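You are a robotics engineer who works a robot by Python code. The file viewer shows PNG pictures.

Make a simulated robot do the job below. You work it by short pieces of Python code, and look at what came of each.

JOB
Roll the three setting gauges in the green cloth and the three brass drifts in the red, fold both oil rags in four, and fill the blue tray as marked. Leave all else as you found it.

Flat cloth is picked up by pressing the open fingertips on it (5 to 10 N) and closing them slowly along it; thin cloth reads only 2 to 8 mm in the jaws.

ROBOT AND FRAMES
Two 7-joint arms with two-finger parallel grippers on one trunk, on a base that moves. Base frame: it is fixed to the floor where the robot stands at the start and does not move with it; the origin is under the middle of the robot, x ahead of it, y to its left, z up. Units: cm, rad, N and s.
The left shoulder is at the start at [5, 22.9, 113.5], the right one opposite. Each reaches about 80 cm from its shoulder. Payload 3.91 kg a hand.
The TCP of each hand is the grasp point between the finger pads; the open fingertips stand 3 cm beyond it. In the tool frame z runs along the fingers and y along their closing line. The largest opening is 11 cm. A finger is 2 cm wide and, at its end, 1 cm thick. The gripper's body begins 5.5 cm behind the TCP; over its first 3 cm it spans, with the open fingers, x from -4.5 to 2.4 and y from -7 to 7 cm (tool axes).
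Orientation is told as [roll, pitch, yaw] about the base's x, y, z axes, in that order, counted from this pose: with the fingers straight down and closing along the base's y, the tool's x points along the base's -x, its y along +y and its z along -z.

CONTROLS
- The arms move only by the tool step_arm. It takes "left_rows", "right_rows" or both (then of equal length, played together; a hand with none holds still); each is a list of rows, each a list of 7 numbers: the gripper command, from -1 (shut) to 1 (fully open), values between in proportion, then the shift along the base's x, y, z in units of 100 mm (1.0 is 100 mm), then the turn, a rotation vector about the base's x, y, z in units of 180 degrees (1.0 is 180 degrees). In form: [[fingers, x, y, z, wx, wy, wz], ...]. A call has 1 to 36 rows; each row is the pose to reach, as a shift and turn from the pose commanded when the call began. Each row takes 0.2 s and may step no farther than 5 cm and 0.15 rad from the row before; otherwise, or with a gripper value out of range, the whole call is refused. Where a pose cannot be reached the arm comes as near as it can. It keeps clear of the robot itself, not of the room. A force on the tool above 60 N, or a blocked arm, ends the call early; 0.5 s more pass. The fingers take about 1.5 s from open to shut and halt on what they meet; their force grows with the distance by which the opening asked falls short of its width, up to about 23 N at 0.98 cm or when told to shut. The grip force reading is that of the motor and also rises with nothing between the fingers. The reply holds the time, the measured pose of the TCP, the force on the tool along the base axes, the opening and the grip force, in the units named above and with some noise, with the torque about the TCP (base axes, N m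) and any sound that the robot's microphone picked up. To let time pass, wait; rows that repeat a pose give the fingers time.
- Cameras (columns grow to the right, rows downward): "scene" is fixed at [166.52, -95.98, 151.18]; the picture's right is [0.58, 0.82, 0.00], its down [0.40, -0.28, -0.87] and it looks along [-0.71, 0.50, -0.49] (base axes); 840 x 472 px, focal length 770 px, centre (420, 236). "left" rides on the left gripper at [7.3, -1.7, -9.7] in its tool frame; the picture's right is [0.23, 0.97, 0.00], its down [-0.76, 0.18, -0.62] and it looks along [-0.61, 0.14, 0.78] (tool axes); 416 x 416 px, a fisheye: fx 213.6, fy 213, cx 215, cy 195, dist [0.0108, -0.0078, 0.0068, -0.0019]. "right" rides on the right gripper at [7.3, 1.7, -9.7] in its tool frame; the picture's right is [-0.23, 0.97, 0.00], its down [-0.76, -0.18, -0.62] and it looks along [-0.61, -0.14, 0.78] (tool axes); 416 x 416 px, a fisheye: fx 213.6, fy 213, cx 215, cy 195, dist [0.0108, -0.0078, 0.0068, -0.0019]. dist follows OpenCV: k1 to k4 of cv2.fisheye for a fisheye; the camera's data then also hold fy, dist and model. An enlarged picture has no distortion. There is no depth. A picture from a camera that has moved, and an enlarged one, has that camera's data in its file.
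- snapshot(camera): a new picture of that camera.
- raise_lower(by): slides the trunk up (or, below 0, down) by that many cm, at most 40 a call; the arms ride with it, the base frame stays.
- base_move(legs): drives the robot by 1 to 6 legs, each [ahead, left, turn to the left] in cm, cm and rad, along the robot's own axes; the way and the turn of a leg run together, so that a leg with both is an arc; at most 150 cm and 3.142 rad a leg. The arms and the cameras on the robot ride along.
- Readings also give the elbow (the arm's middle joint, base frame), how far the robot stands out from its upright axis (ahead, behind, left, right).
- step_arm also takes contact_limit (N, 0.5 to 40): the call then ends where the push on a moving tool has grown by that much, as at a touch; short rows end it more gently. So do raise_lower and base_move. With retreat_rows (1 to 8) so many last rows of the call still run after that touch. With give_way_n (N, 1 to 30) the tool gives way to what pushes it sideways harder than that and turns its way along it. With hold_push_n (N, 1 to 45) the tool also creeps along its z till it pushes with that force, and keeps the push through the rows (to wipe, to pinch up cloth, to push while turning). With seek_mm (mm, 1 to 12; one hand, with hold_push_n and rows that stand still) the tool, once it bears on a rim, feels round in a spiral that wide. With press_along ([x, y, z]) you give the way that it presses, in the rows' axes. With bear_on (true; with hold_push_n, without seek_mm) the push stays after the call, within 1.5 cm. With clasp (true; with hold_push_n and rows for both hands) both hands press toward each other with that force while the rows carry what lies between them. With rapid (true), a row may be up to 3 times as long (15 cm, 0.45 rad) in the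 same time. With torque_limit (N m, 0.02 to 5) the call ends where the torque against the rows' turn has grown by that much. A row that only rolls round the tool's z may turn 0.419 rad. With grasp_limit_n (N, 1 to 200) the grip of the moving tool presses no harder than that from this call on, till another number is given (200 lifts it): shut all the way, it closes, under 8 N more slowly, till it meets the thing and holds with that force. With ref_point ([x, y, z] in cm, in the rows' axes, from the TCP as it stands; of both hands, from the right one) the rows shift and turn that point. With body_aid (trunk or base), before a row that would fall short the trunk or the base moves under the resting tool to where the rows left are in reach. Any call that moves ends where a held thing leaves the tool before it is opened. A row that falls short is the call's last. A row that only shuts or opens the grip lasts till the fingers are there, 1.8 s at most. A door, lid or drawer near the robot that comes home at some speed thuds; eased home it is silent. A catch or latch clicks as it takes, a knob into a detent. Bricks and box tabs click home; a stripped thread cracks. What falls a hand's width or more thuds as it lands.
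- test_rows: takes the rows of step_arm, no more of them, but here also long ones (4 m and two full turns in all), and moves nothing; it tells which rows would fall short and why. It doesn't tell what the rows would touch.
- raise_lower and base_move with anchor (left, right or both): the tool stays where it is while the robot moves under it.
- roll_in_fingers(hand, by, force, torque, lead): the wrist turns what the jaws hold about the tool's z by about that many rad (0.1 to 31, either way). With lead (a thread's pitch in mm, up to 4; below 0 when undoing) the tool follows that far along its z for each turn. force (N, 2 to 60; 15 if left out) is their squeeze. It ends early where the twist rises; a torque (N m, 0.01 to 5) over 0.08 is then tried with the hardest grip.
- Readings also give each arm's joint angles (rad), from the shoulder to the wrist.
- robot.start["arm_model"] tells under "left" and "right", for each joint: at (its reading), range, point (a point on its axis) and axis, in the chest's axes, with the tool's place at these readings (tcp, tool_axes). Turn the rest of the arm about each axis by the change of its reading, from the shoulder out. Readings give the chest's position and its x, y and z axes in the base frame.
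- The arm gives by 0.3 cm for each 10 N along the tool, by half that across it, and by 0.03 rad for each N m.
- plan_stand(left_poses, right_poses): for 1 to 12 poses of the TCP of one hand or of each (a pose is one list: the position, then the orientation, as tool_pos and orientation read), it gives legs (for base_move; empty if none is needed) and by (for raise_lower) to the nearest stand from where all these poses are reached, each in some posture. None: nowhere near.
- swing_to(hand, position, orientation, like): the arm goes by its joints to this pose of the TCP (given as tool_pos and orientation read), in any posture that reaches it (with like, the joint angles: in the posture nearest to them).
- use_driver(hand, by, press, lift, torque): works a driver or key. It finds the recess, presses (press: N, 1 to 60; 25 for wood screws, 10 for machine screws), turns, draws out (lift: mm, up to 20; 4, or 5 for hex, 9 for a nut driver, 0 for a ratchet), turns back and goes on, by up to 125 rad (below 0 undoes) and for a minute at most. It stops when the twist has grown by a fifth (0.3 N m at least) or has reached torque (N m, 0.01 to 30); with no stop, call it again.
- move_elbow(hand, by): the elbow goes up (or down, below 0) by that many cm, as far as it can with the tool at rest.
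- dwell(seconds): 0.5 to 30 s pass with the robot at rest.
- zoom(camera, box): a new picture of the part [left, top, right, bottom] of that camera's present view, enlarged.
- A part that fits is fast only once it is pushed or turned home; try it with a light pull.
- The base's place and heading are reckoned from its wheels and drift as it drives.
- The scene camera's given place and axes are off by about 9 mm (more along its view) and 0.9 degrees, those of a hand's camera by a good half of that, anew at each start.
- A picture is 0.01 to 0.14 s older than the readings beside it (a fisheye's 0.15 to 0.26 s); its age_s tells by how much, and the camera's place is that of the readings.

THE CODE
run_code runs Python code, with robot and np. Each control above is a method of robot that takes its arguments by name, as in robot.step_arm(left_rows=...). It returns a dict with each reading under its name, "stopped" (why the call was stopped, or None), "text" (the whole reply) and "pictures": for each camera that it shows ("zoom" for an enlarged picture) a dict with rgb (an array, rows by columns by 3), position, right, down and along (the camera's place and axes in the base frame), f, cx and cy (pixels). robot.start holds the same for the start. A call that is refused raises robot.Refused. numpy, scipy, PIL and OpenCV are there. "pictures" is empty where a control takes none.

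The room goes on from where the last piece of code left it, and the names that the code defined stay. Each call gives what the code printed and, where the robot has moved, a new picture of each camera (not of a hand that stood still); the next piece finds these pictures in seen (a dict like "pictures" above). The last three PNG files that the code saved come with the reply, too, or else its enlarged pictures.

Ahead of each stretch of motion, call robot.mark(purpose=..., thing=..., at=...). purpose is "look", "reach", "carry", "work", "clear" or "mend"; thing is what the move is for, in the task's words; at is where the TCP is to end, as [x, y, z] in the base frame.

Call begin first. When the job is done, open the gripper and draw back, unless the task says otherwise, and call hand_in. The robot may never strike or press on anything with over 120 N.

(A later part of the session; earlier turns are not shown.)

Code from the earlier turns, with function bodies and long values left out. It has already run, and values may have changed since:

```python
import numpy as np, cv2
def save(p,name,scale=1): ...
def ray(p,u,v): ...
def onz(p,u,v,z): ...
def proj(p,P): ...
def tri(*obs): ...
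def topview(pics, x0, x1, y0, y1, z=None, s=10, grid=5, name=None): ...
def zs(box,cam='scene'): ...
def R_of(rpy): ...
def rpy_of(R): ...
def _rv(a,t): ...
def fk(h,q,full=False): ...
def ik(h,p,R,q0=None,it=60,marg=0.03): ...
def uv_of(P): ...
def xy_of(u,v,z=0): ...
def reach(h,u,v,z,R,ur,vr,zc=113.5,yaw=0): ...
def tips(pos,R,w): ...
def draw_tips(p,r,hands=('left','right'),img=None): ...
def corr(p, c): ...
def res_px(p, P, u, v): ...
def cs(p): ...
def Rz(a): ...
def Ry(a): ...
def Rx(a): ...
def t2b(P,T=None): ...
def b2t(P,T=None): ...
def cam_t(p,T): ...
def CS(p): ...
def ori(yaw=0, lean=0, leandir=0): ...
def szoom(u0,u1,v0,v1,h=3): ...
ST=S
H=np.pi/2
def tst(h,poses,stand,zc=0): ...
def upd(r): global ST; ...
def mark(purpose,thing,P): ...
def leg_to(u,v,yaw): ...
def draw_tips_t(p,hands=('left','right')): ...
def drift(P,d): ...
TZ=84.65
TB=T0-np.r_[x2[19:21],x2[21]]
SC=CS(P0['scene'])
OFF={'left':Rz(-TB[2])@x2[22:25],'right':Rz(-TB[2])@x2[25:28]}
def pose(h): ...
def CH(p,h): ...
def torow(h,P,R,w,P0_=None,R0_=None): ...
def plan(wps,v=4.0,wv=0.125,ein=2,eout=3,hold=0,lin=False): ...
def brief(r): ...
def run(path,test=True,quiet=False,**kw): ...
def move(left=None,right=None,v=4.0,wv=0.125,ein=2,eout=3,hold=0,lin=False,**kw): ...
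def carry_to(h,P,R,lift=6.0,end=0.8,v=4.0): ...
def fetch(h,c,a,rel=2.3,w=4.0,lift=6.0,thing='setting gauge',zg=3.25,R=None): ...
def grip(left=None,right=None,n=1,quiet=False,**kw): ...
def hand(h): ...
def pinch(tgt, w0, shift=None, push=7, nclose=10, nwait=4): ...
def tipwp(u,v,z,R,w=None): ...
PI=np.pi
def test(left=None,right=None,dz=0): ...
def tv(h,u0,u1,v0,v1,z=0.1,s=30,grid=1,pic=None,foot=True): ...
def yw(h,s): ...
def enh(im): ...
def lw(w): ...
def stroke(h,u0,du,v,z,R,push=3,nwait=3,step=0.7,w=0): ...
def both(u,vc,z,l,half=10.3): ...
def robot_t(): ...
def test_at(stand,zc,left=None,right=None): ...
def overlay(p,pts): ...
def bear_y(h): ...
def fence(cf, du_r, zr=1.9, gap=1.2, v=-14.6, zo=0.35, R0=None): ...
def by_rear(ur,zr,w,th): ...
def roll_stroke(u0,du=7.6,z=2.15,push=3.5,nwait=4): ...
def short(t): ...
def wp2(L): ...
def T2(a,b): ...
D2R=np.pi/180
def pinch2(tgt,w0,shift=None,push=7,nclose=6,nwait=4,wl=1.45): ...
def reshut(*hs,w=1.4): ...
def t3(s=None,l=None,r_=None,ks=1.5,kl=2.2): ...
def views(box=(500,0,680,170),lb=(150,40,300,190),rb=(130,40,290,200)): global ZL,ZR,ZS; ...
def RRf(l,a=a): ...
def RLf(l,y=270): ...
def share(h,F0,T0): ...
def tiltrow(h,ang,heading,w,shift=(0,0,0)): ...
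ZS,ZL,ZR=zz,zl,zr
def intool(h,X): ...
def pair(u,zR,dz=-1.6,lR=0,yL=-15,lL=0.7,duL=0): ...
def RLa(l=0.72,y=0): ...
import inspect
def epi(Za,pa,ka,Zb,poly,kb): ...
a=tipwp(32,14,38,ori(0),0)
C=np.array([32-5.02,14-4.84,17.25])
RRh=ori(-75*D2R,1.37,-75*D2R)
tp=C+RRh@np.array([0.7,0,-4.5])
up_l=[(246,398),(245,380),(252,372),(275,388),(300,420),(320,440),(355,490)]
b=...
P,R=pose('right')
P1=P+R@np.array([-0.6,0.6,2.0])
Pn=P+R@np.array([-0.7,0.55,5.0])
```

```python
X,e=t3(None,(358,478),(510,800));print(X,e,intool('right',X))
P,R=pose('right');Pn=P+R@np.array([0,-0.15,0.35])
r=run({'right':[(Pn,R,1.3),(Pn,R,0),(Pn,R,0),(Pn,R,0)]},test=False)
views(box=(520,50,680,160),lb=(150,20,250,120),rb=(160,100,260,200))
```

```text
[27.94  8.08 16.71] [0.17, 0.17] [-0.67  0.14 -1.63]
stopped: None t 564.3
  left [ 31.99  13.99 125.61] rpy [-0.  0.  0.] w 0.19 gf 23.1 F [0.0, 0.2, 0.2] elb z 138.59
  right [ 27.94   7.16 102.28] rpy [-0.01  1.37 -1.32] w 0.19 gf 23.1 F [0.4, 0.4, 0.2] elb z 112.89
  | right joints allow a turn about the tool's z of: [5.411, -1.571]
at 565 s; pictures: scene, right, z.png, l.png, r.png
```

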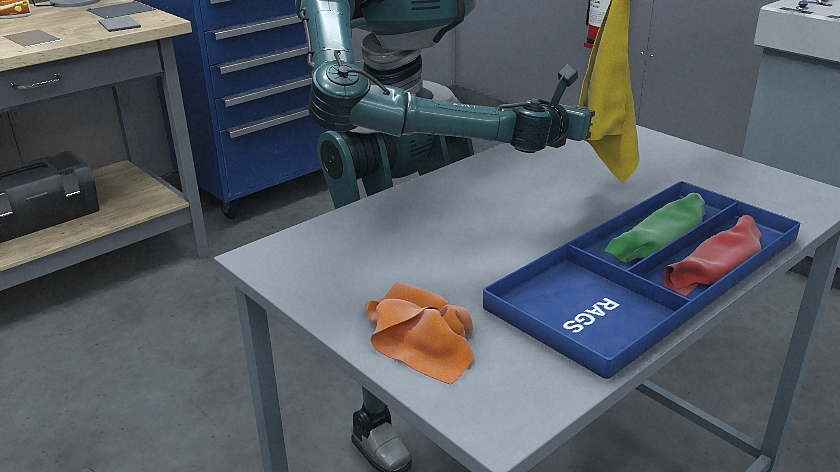

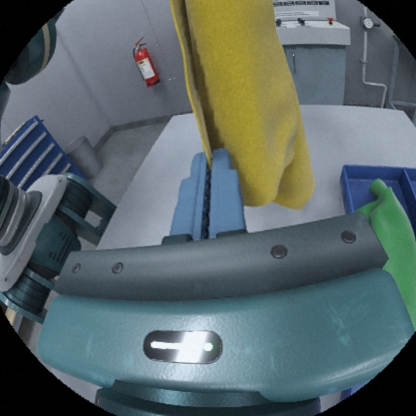

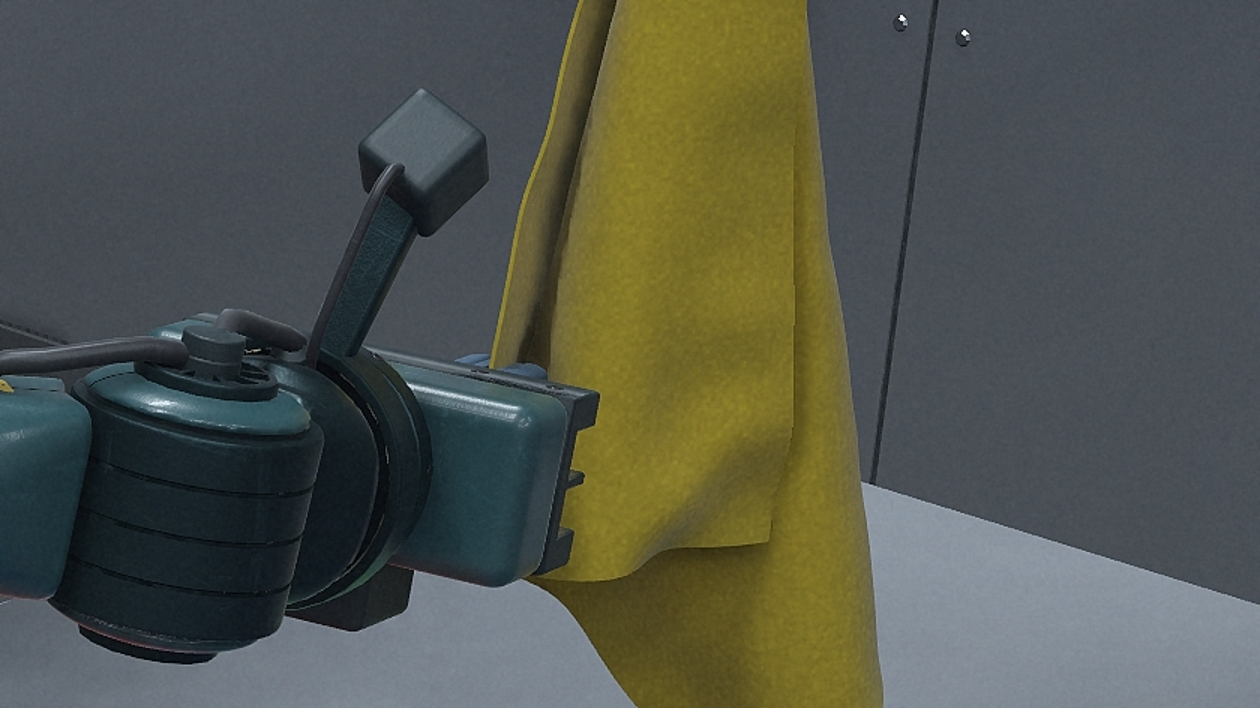

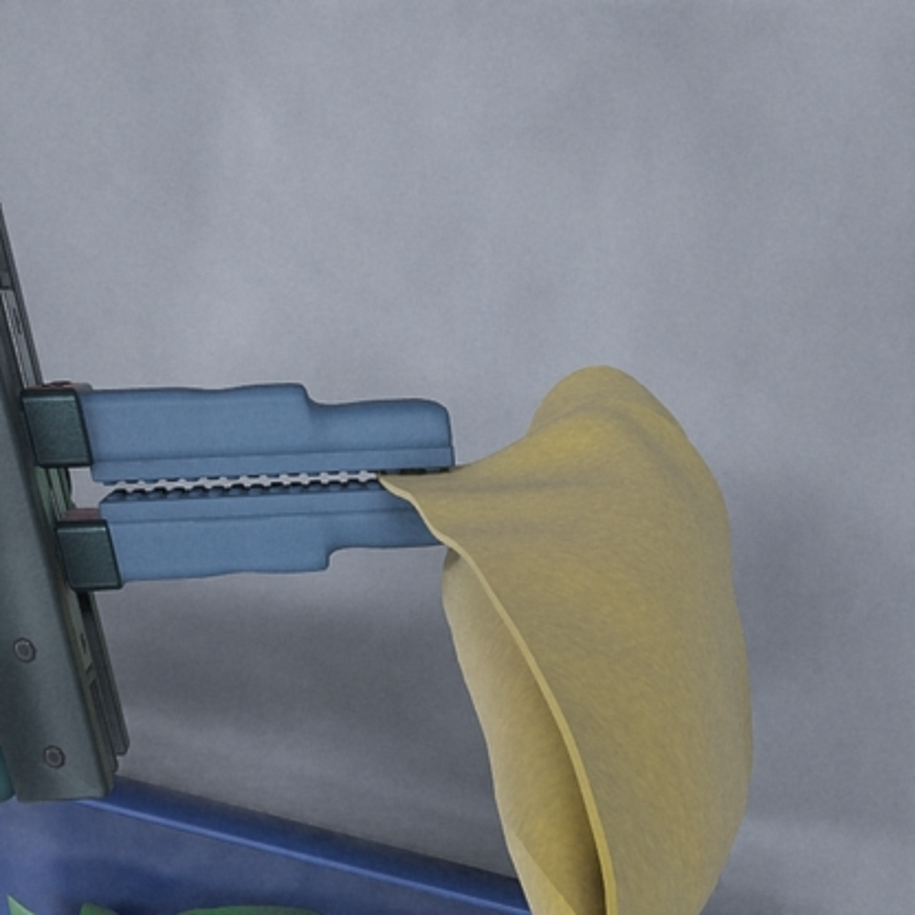

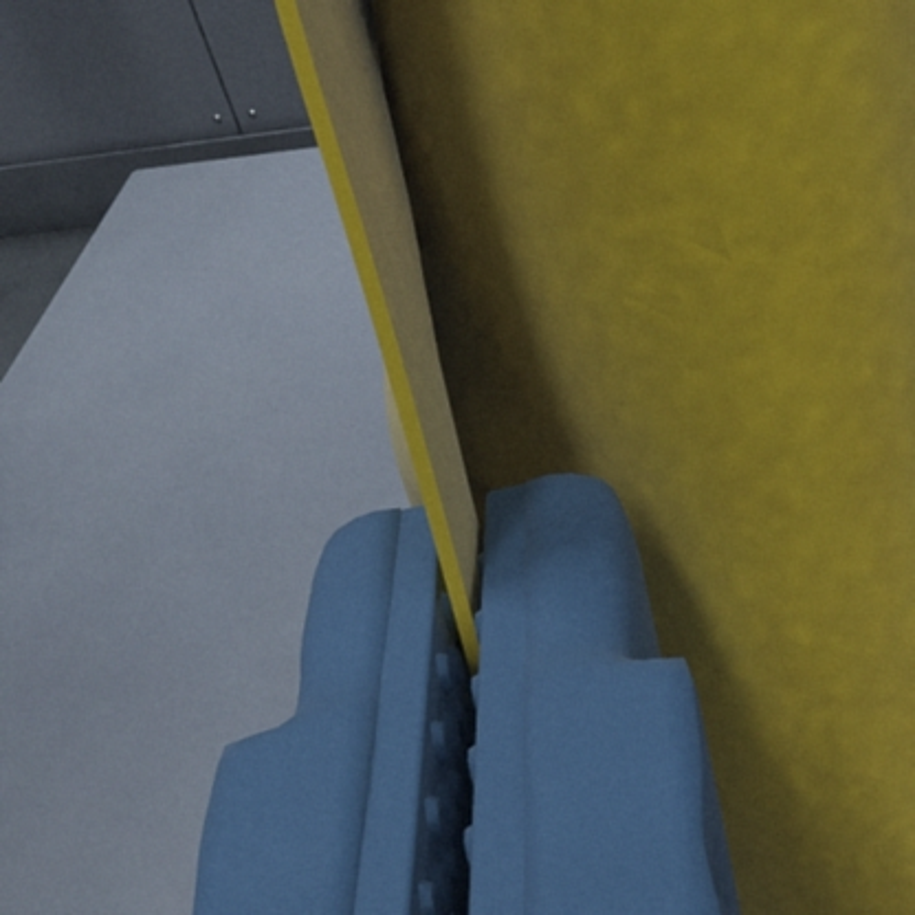

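```python
print(ST['stands out'],robot_t(),ST['trunk travel left (down, up)'],ST['chest position'])
for nm,p,z in [('bench leg',(200,258),0),('cabinet wheel',(230,218),0),('cab2',(350,160),0),('table near right',(215,257),TZ),('table far right',(505,480),TZ),('table edge',(400,410),TZ),('near left',(590,111),TZ),('table leg',(275,472),0)]:
    print(nm,onz(SC,*p,z))
```

```text
[52.0, 30.0, 40.0, 45.0] [-13.73   5.05   0.01] [-46.1, 4.2] [35.33, -4.05, 124.12]
bench leg [-139.03    5.32    0.  ]
cabinet wheel [-160.02   30.23    0.  ]
cab2 [-172.87  103.04    0.  ]
table near right [ -0.07 -50.79  84.65]
table far right [ 66.2  -50.97  84.65]
table edge [ 49.54 -52.22  84.65]
near left [ 0.71 50.35 84.65]
table leg [-27.23 -32.33   0.  ]
at 565 s; pictures: none, as the robot has not moved
```

```python
vR_,vL_=-53.6,-30.8
def RLf(l): return ori(H,l,0)
def RRg(l): return ori(-H,l,0)
def f1(c,u0):
    L=[tipwp(u0,vL_,30,RLf(0),0),tipwp(c+1,vL_,25,RLf(0),0),tipwp(c-10,vL_,15.7,RLf(0),0),tipwp(c-15.5,vL_,10.2,RLf(0),0),tipwp(c-9,vL_,6.6,RLf(0.35),0),tipwp(c-3,vL_,1.7,RLf(0.6),0)]
    R=[tipwp(u0,vR_,30,RRg(0),0),tipwp(c+1,vR_,25,RRg(0),0),tipwp(c-10,vR_,15.7,RRg(0),0),tipwp(c-15.5,vR_,10.2,RRg(0),0),tipwp(c-9,vR_,6.6,RRg(0.35),0),tipwp(c-3,vR_,1.7,RRg(0.6),0)]
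    return L,R
for st in [(-13.7,-30,0),(-13.7,-38,0),(-20,-30,0),(-20,-38,0)]:
  for c in (24,):
    L,R=f1(c,c)
    t=test_at(np.array(st),124.1,L,R);print(st,c,short(t if isinstance(t,str) else t['text']))
```

```text
(-13.7, -30, 0) 24 right hand would fall short: row 20, 21 (row 20: joint 4 at its end (1 is at the shoulder); short by 4.2 cm and 0.0 rad; another posture of the arm reaches the last pose; with body_aid the robot looks for a place from which the rows are in reach)
(-13.7, -38, 0) 24 right hand would fall short: row 20, 21 (row 20: joint 4 at its end (1 is at the shoulder); short by 2.4 cm and 0.0 rad; another posture of the arm reaches the last pose; with body_aid the robot looks for a place from which the rows are in reach)
(-20, -30, 0) 24 OK
(-20, -38, 0) 24 OK
at 565 s; pictures: scene
```

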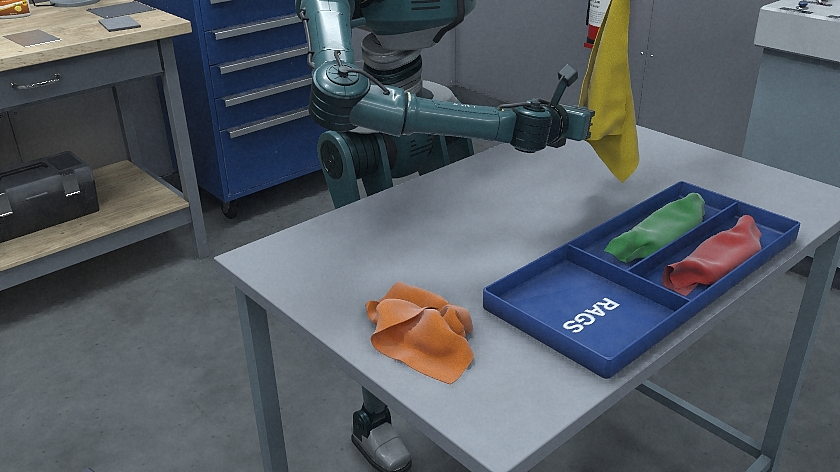

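```python
p=szoom(20,58,-54,-26,6);save(p['rgb'],'z.png',1.5)
im=topview(p,15,60,-56,-22,z=TZ+0.5,s=22,grid=2);save(im,'t.png',1)
```

```text
at 565 s; pictures: z.png, t.png
```

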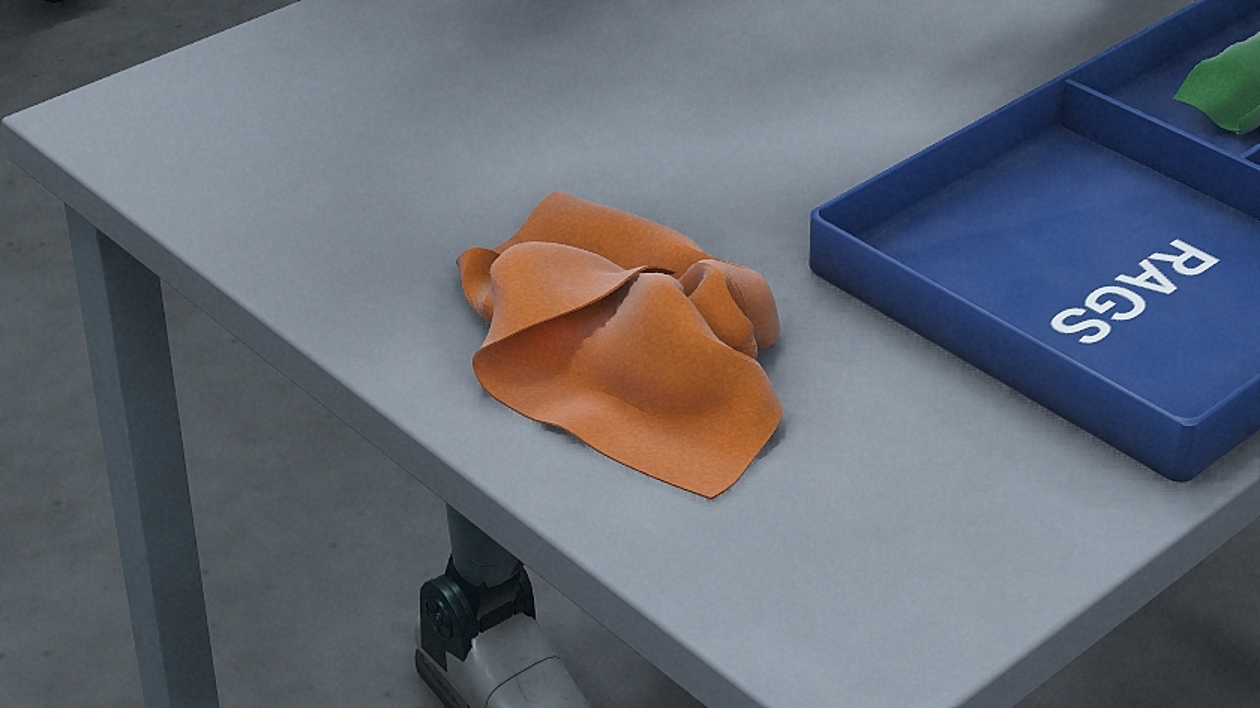

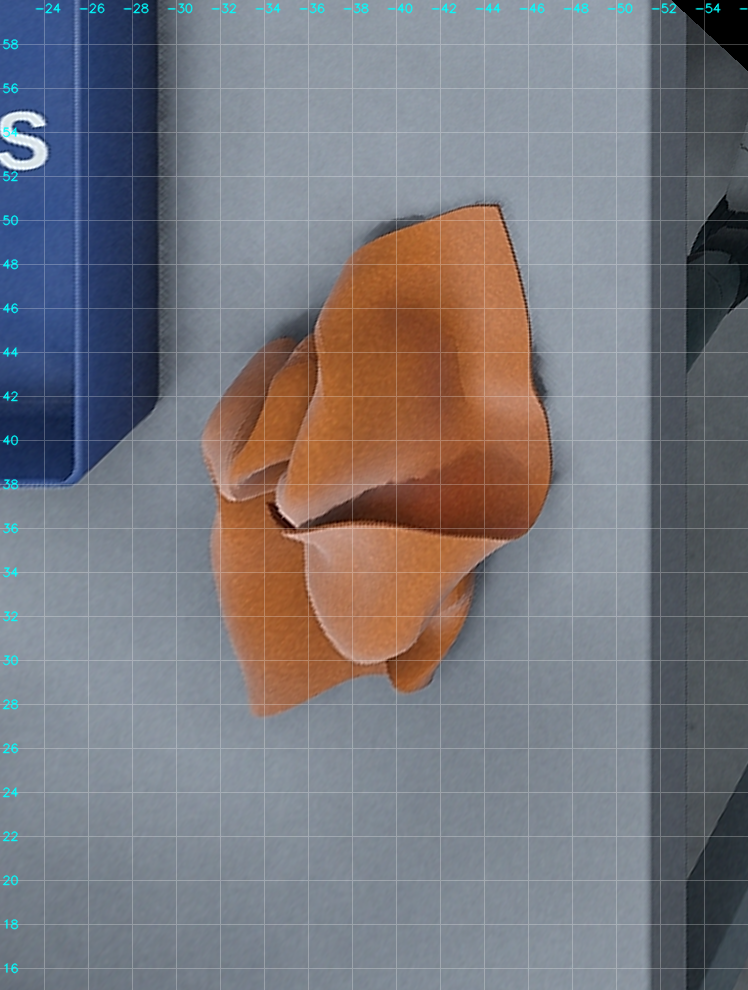

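```python
L=[tipwp(31.5,12.8,37.5,ori(25*D2R),0),tipwp(31,11,36,ori(50*D2R),0),tipwp(30.3,8.7,33.5,ori(75*D2R),0),tipwp(30,7,31,ori(H),0)]
Rr=[tipwp(28.3,2.0,18.6,ori(-80*D2R,1.05,-80*D2R),0),tipwp(29.2,-6.2,22.0,ori(-85*D2R,0.68,-85*D2R),0),tipwp(29.8,-12.4,26.5,ori(-H,0.3,-H),0),tipwp(30,-15.7,31,ori(-H),0)]
for a,b in zip(L,Rr): print(np.linalg.norm(a[0]+3*a[1][:,2]-b[0]-3*b[1][:,2]))
mark('work','yellow oil rag',Rr[-1][0])
r=move(left=L,right=Rr,v=2.8,wv=0.11,hold=3)
for yaw in (0,-PI):
  for ln in (H,H+0.15):
    Rs=ori(yaw,ln,-H)
    print(yaw,ln,short(test_at(np.array([-22,-32,0]),124.1,None,[tipwp(22,-56,10,RRg(0.3),3),tipwp(16,-60,2,ori((yaw-H)/2,0.9,-H),3),tipwp(16,-57,0,Rs,3),tipwp(16,-52,0,Rs,3),tipwp(16,-48,12,ori(yaw,0.8,-H),3),tipwp(16,-42,30,ori(yaw,0,-H),3)])))
save(CS(zs((400,0,700,200)))['rgb'],'z.png',1.5)
```

```text
22.002045359466027
22.2503932549517
22.23645655224771
22.7
stopped: None t 569.0
  left [ 30.03   6.9  118.61] rpy [ 0.   -0.    1.57] w 0.19 gf 23.1 F [0.5, -0.1, 0.2] elb z 140.69
  right [ 29.99 -15.69 118.63] rpy [-0.   -0.   -1.57] w 0.19 gf 23.3 F [-0.1, 0.2, -0.6] elb z 137.0
  | left joints allow a turn about the tool's z of: [2.618, -3.84]
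  | right joints allow a turn about the tool's z of: [3.84, -2.269]
0 1.5707963267948966 right hand would fall short: row 20, 21, 22, 23, 24, 25, 26 (row 20: joint 7 at its end (1 is at the shoulder); short by 0.7 cm and 0.157 rad; another posture of the arm reaches the last pose; with body_aid the robot looks for a place from which the rows are i
0 1.7207963267948965 right hand would fall short: row 19, 20, 21, 22, 23, 24, 25, 26 (row 19: joint 7 at its end (1 is at the shoulder); short by 0.7 cm and 0.14 rad; another posture of the arm reaches the last pose; with body_aid the robot looks for a place from which the rows ar
-3.141592653589793 1.5707963267948966 OK
-3.141592653589793 1.7207963267948965 OK
at 570 s; pictures: scene, right, left, z.png
```

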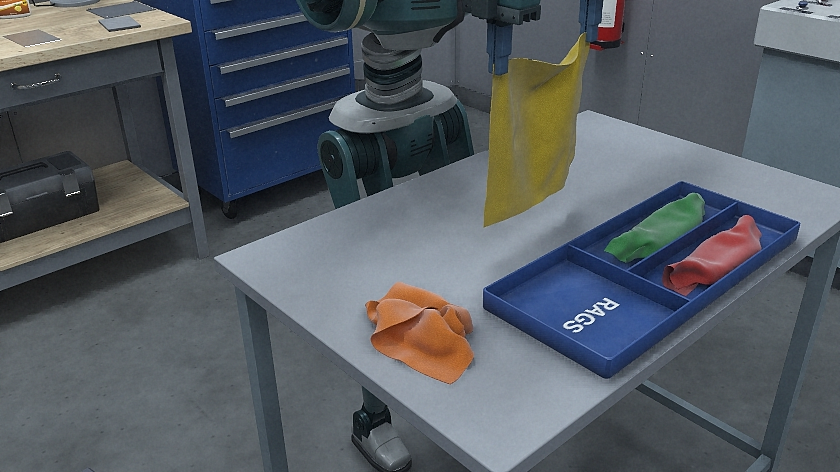

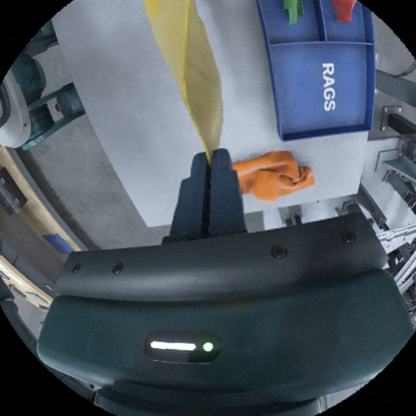

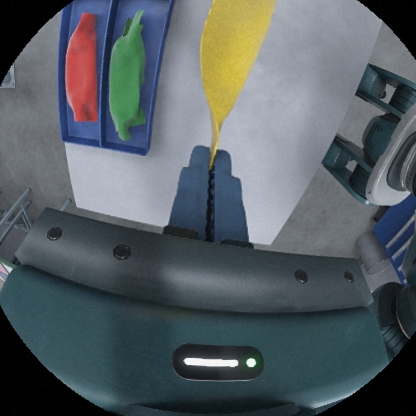

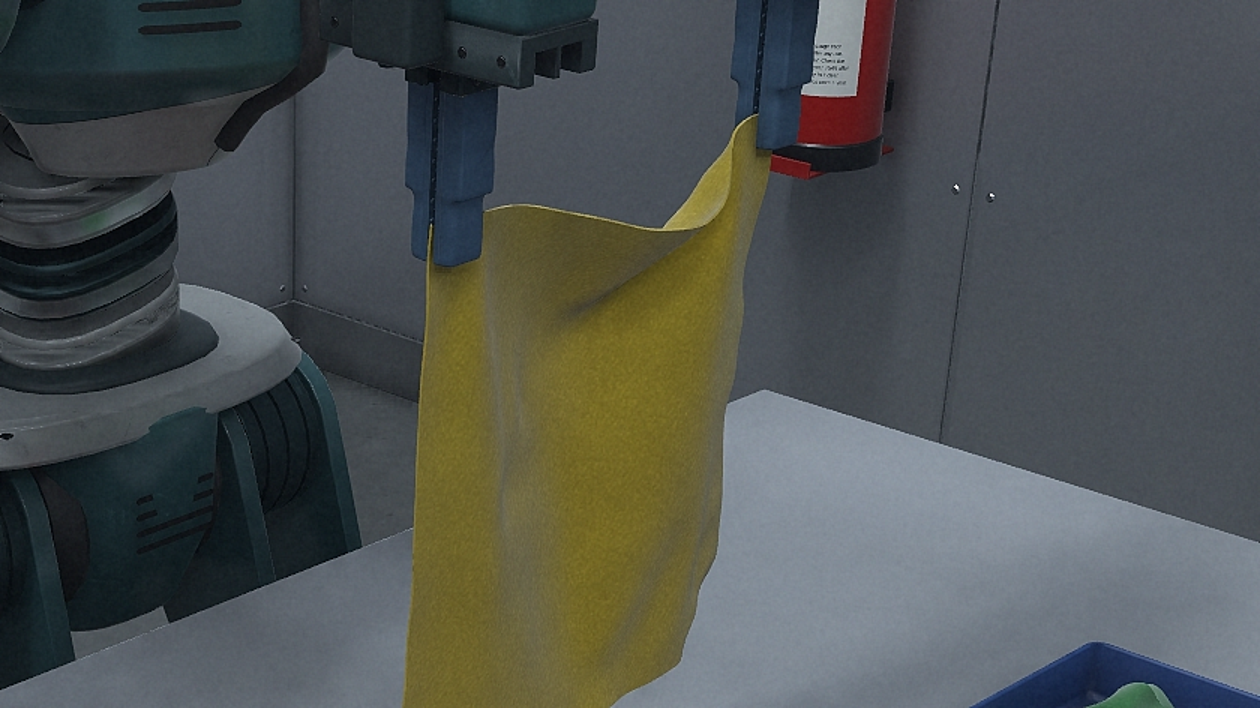

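```python
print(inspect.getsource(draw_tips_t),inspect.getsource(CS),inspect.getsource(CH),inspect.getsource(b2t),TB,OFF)
mark('carry','yellow oil rag',np.array([21.7,-52.7,TZ+34]))
r=upd(robot.base_move(legs=[leg_to(-22,-32,0)]));brief(r);print(robot_t())
p=CS(zs((230,20,560,300)));im=draw_tips_t(p,['left','right']);save(im,'z.png',1.5)
save(tv('right',0,60,-60,-25,z=0,s=16,grid=2,foot=False),'r.png',1)
save(tv('left',0,60,-60,-25,z=0,s=16,grid=2,foot=False),'l.png',1)
```

```text
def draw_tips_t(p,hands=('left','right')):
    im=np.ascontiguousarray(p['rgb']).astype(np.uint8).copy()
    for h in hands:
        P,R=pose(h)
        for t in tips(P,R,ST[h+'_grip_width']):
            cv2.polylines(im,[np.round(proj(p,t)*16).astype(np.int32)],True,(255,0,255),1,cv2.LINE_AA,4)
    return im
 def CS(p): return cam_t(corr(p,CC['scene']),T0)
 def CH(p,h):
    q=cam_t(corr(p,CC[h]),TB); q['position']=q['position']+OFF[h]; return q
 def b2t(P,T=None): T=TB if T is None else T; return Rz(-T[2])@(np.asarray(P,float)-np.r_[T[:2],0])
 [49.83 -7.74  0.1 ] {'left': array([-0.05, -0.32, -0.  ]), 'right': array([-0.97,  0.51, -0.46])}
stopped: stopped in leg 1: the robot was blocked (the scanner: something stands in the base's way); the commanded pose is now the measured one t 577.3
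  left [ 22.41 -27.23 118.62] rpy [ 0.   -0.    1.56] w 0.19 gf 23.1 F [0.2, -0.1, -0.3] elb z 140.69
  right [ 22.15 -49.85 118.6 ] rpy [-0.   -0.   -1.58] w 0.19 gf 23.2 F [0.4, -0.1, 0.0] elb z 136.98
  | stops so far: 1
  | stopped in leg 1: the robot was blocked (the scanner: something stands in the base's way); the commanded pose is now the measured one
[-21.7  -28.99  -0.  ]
at 577 s; pictures: scene, right, left, z.png, r.png, l.png
```

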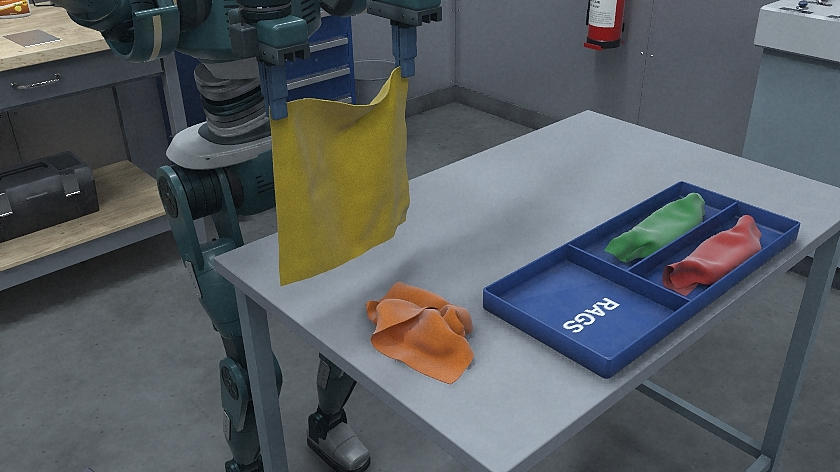

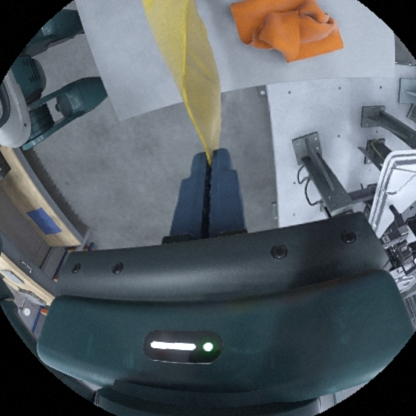

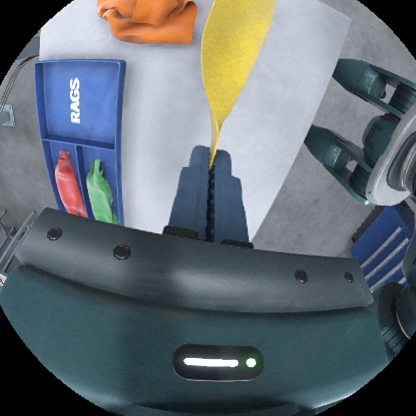

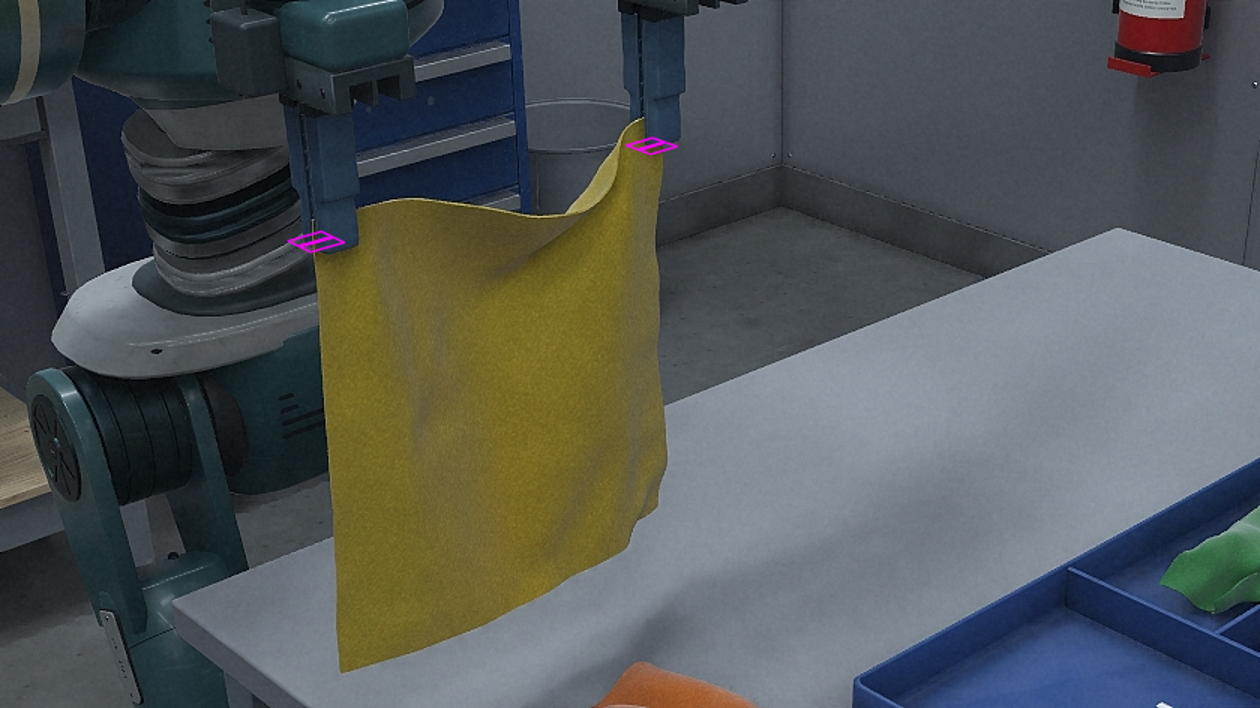

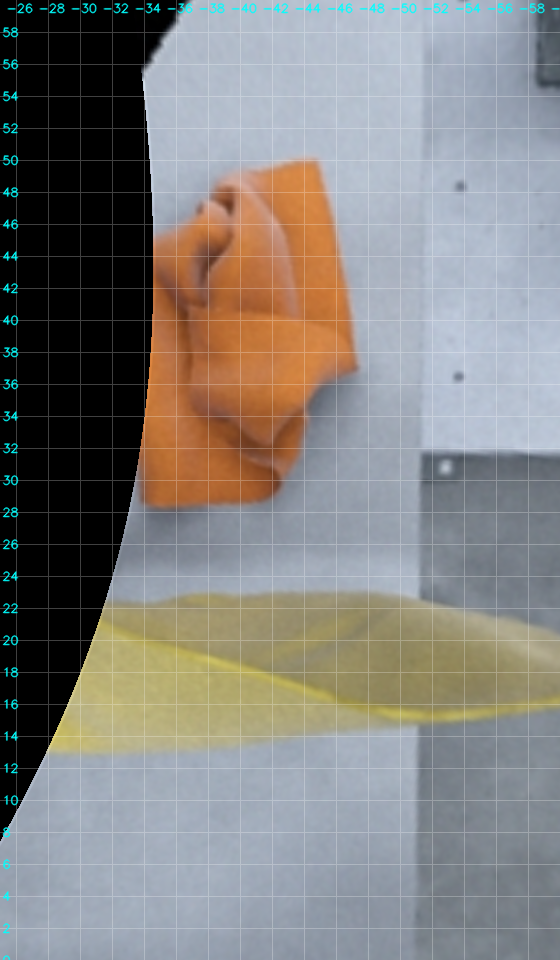

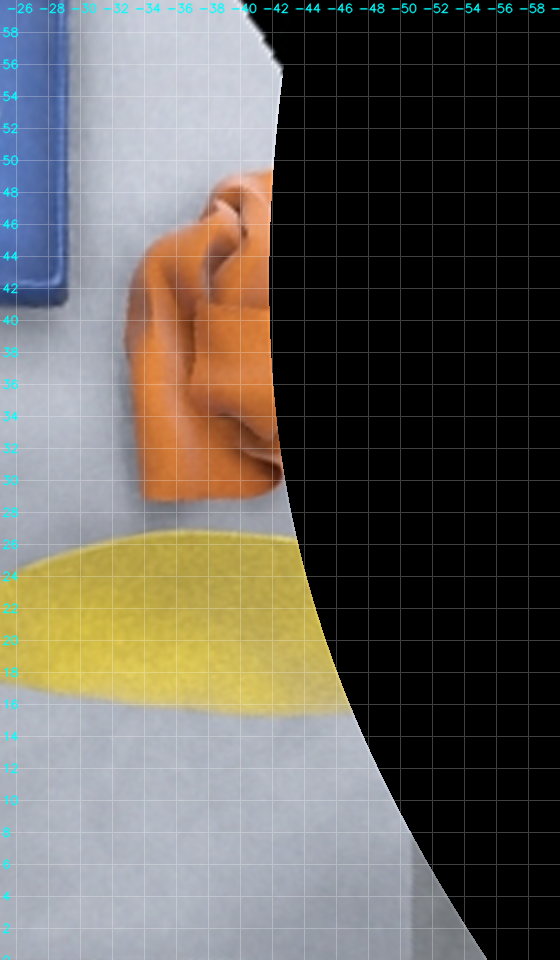

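```python
vR_,vL_=-53.8,-30.3
pts=[(23.5,25.6),(21,23.2),(17.5,21.3),(12,15.9),(6.8,10.6)]
L=[tipwp(u,vL_,z,RLf(0),0) for u,z in pts];Rr=[tipwp(u,vR_,z,RRg(0),0) for u,z in pts]
mark('work','yellow oil rag, first fold',Rr[-1][0])
r=move(left=L,right=Rr,v=[2.2,1.6,1.6,1.8,1.8],hold=1)
p=szoom(0,32,-58,-26,12);save(p['rgb'],'z.png',1.5)
save(tv('right',0,32,-60,-34,z=0.2,s=28,grid=1),'r.png',1)
save(tv('left',0,32,-48,-22,z=0.2,s=28,grid=1),'l.png',1)
```

```text
stopped: None t 581.5
  left [  6.79 -30.27  98.24] rpy [-0.    0.    1.57] w 0.19 gf 23.4 F [0.2, -0.2, -0.1] elb z 136.31
  right [  6.78 -53.8   98.28] rpy [ 0.   -0.   -1.57] w 0.19 gf 23.4 F [0.3, 0.2, -0.5] elb z 126.71
  | left joints allow a turn about the tool's z of: [3.316, -2.967]
  | right joints allow a turn about the tool's z of: [3.316, -2.618]
  | stops so far: 1
at 582 s; pictures: scene, right, left, z.png, r.png, l.png
```

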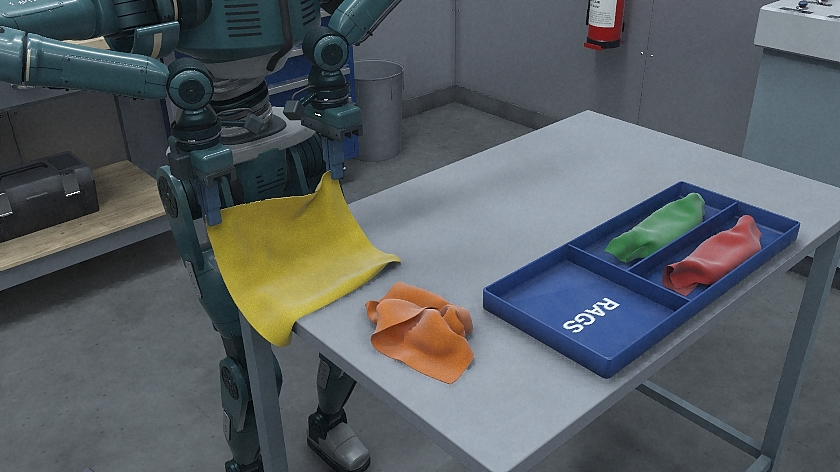

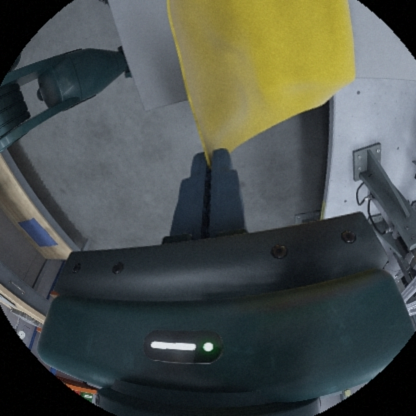

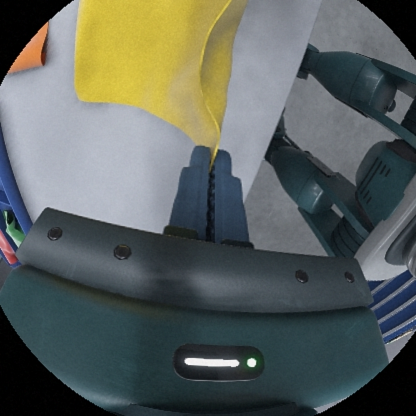

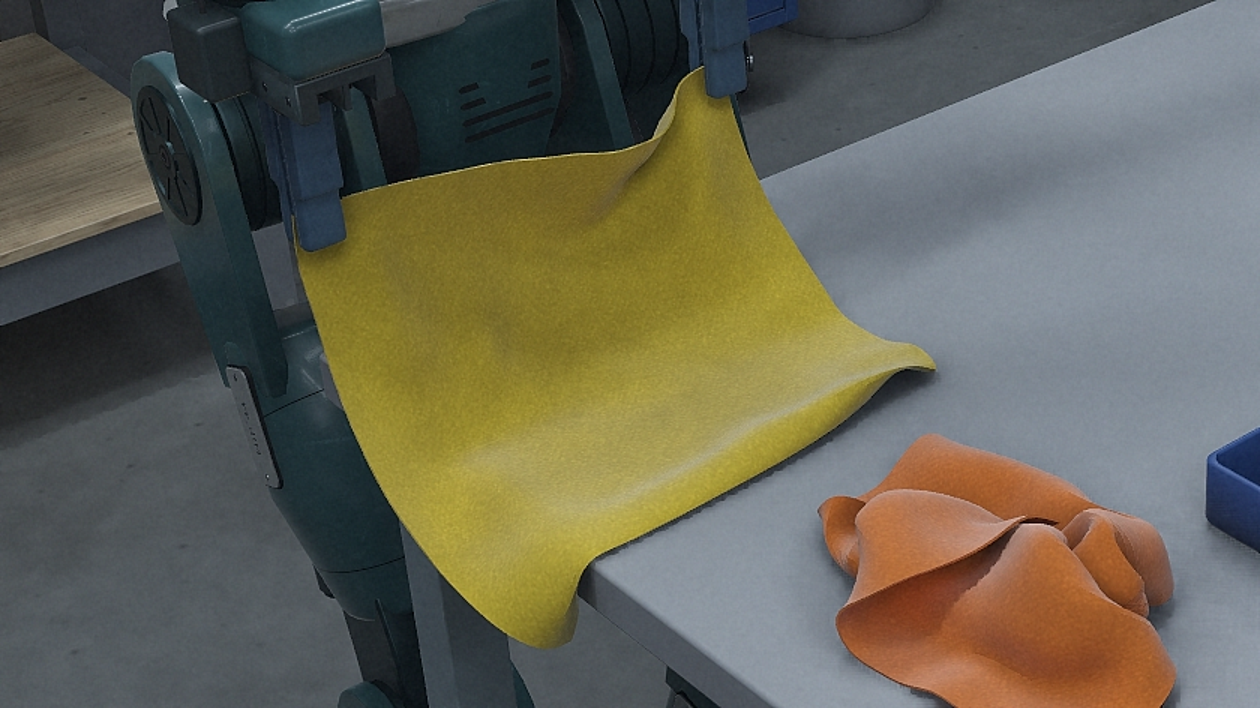

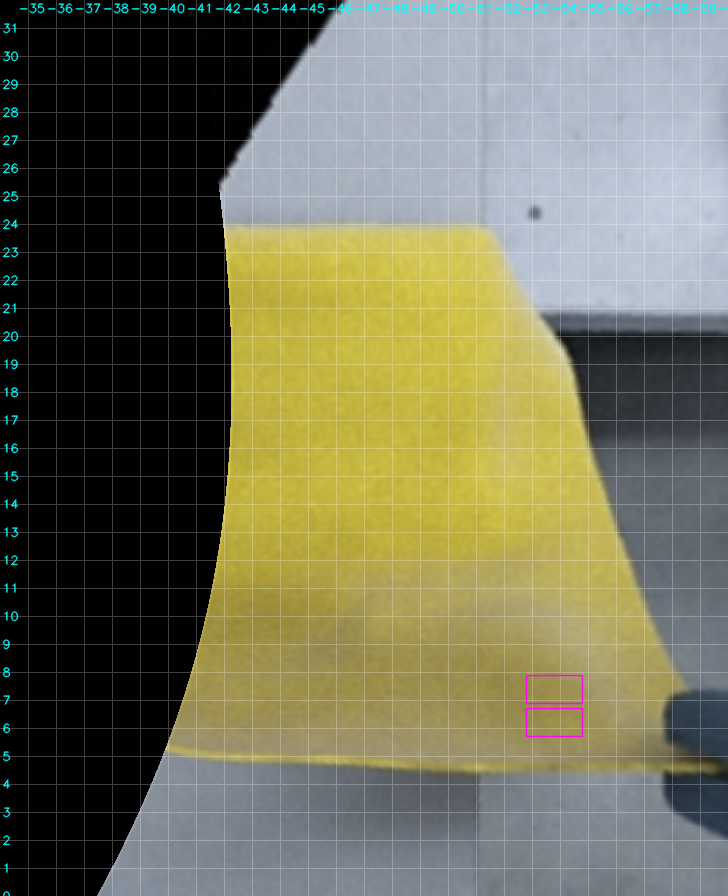

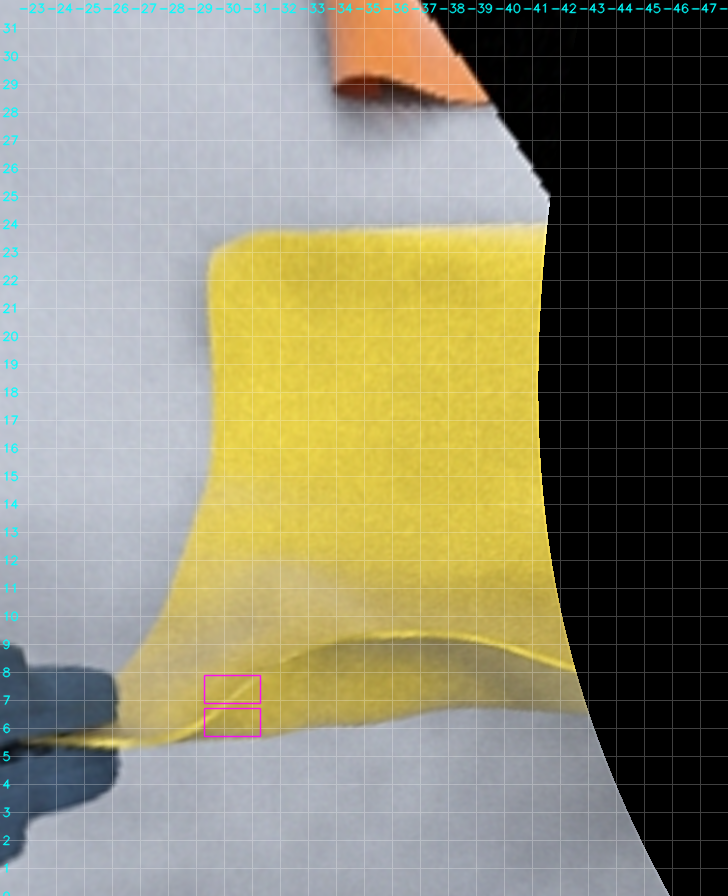

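```python
p=CS(zs((230,275,370,355)));save(p['rgb'],'z.png',1.5)
p2=CS(zs((310,235,450,315)));save(p2['rgb'],'z2.png',1.5)
q=CH(zs((240,30,380,170),'right'),'right');save(q['rgb'],'r.png',2.2)
```

```text
at 582 s; pictures: z.png, z2.png, r.png
```

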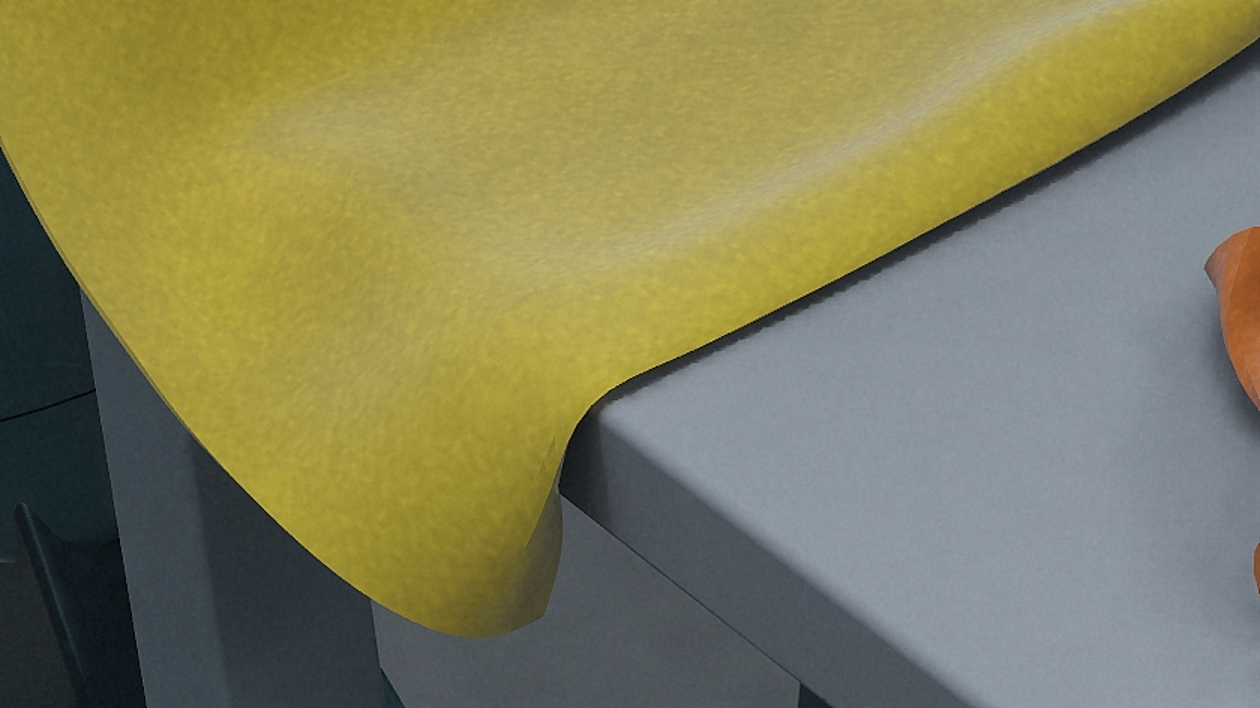

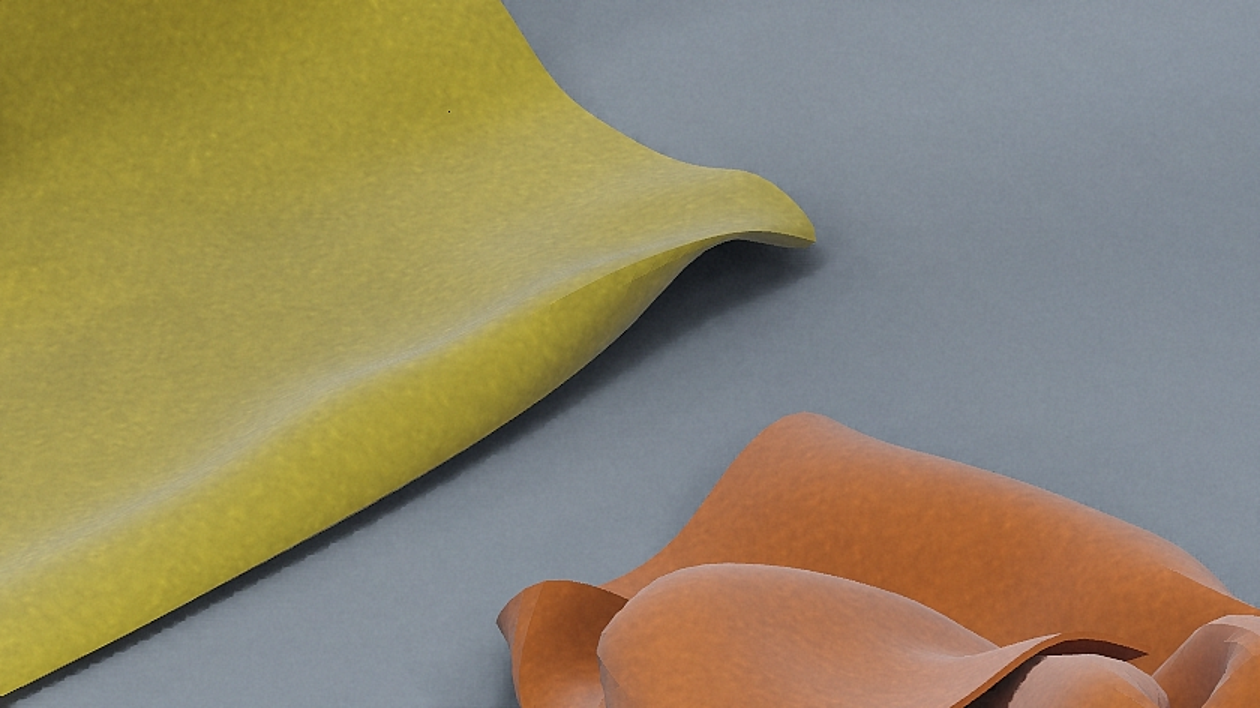

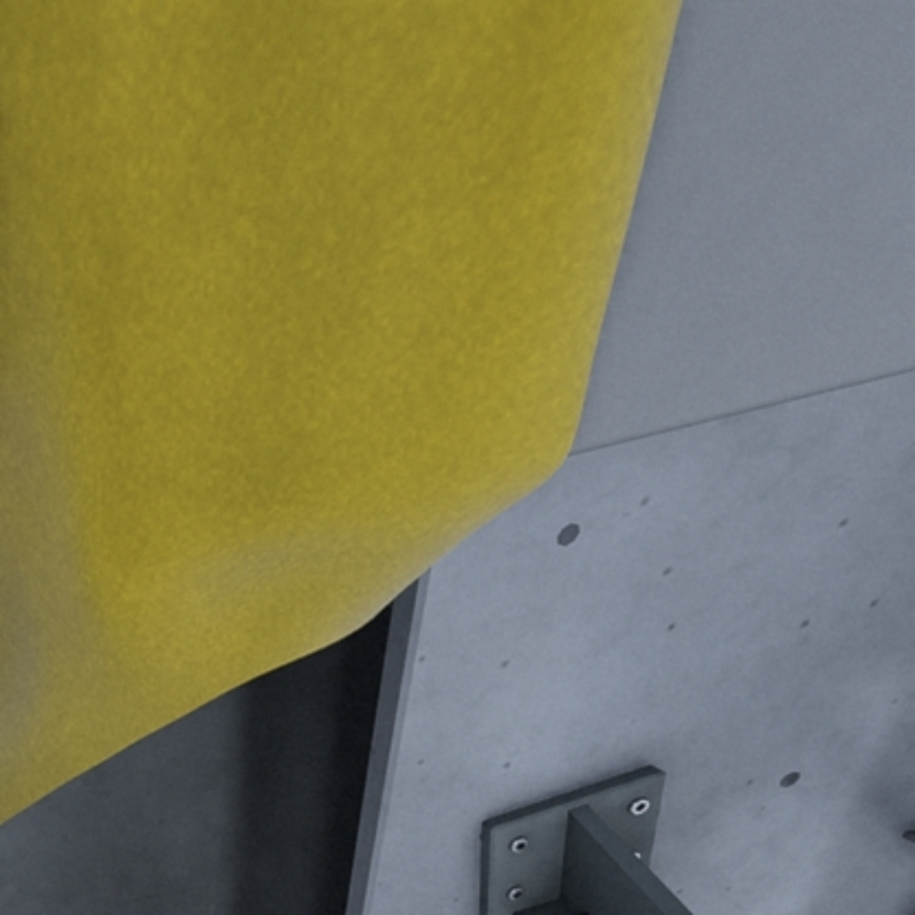

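```python
pts=[(12,17.5,0.1),(18.5,24.8,0.5),(24.8,27.5,1)]
L=[tipwp(u,-30.3+k*4.7,z,RLf(0),0) for u,z,k in pts];Rr=[tipwp(u,-53.8+k*4.1,z,RRg(0),0) for u,z,k in pts]
mark('mend','yellow oil rag, first fold',Rr[-1][0])
r=move(left=L,right=Rr,v=[3,3,2],eout=4,hold=3)
p=szoom(10,36,-56,-22,26);save(p['rgb'],'z.png',1.5)
ZS=p
ZL=CH(zs((130,0,330,200),'left'),'left');save(ZL['rgb'],'l.png',2.2)
ZR=CH(zs((110,0,310,200),'right'),'right');save(ZR['rgb'],'r.png',2.2)
```

```text
stopped: None t 584.8
  left [ 24.78 -25.65 115.16] rpy [ 0.01 -0.    1.57] w 0.19 gf 22.7 F [0.0, -0.3, 0.0] elb z 138.8
  right [ 24.81 -49.73 115.13] rpy [-0.   -0.   -1.57] w 0.19 gf 23.4 F [0.0, -0.1, -0.4] elb z 134.6
  | left joints allow a turn about the tool's z of: [2.618, -3.84]
  | right joints allow a turn about the tool's z of: [3.84, -2.269]
  | stops so far: 1
at 586 s; pictures: scene, right, left, z.png, l.png, r.png
```

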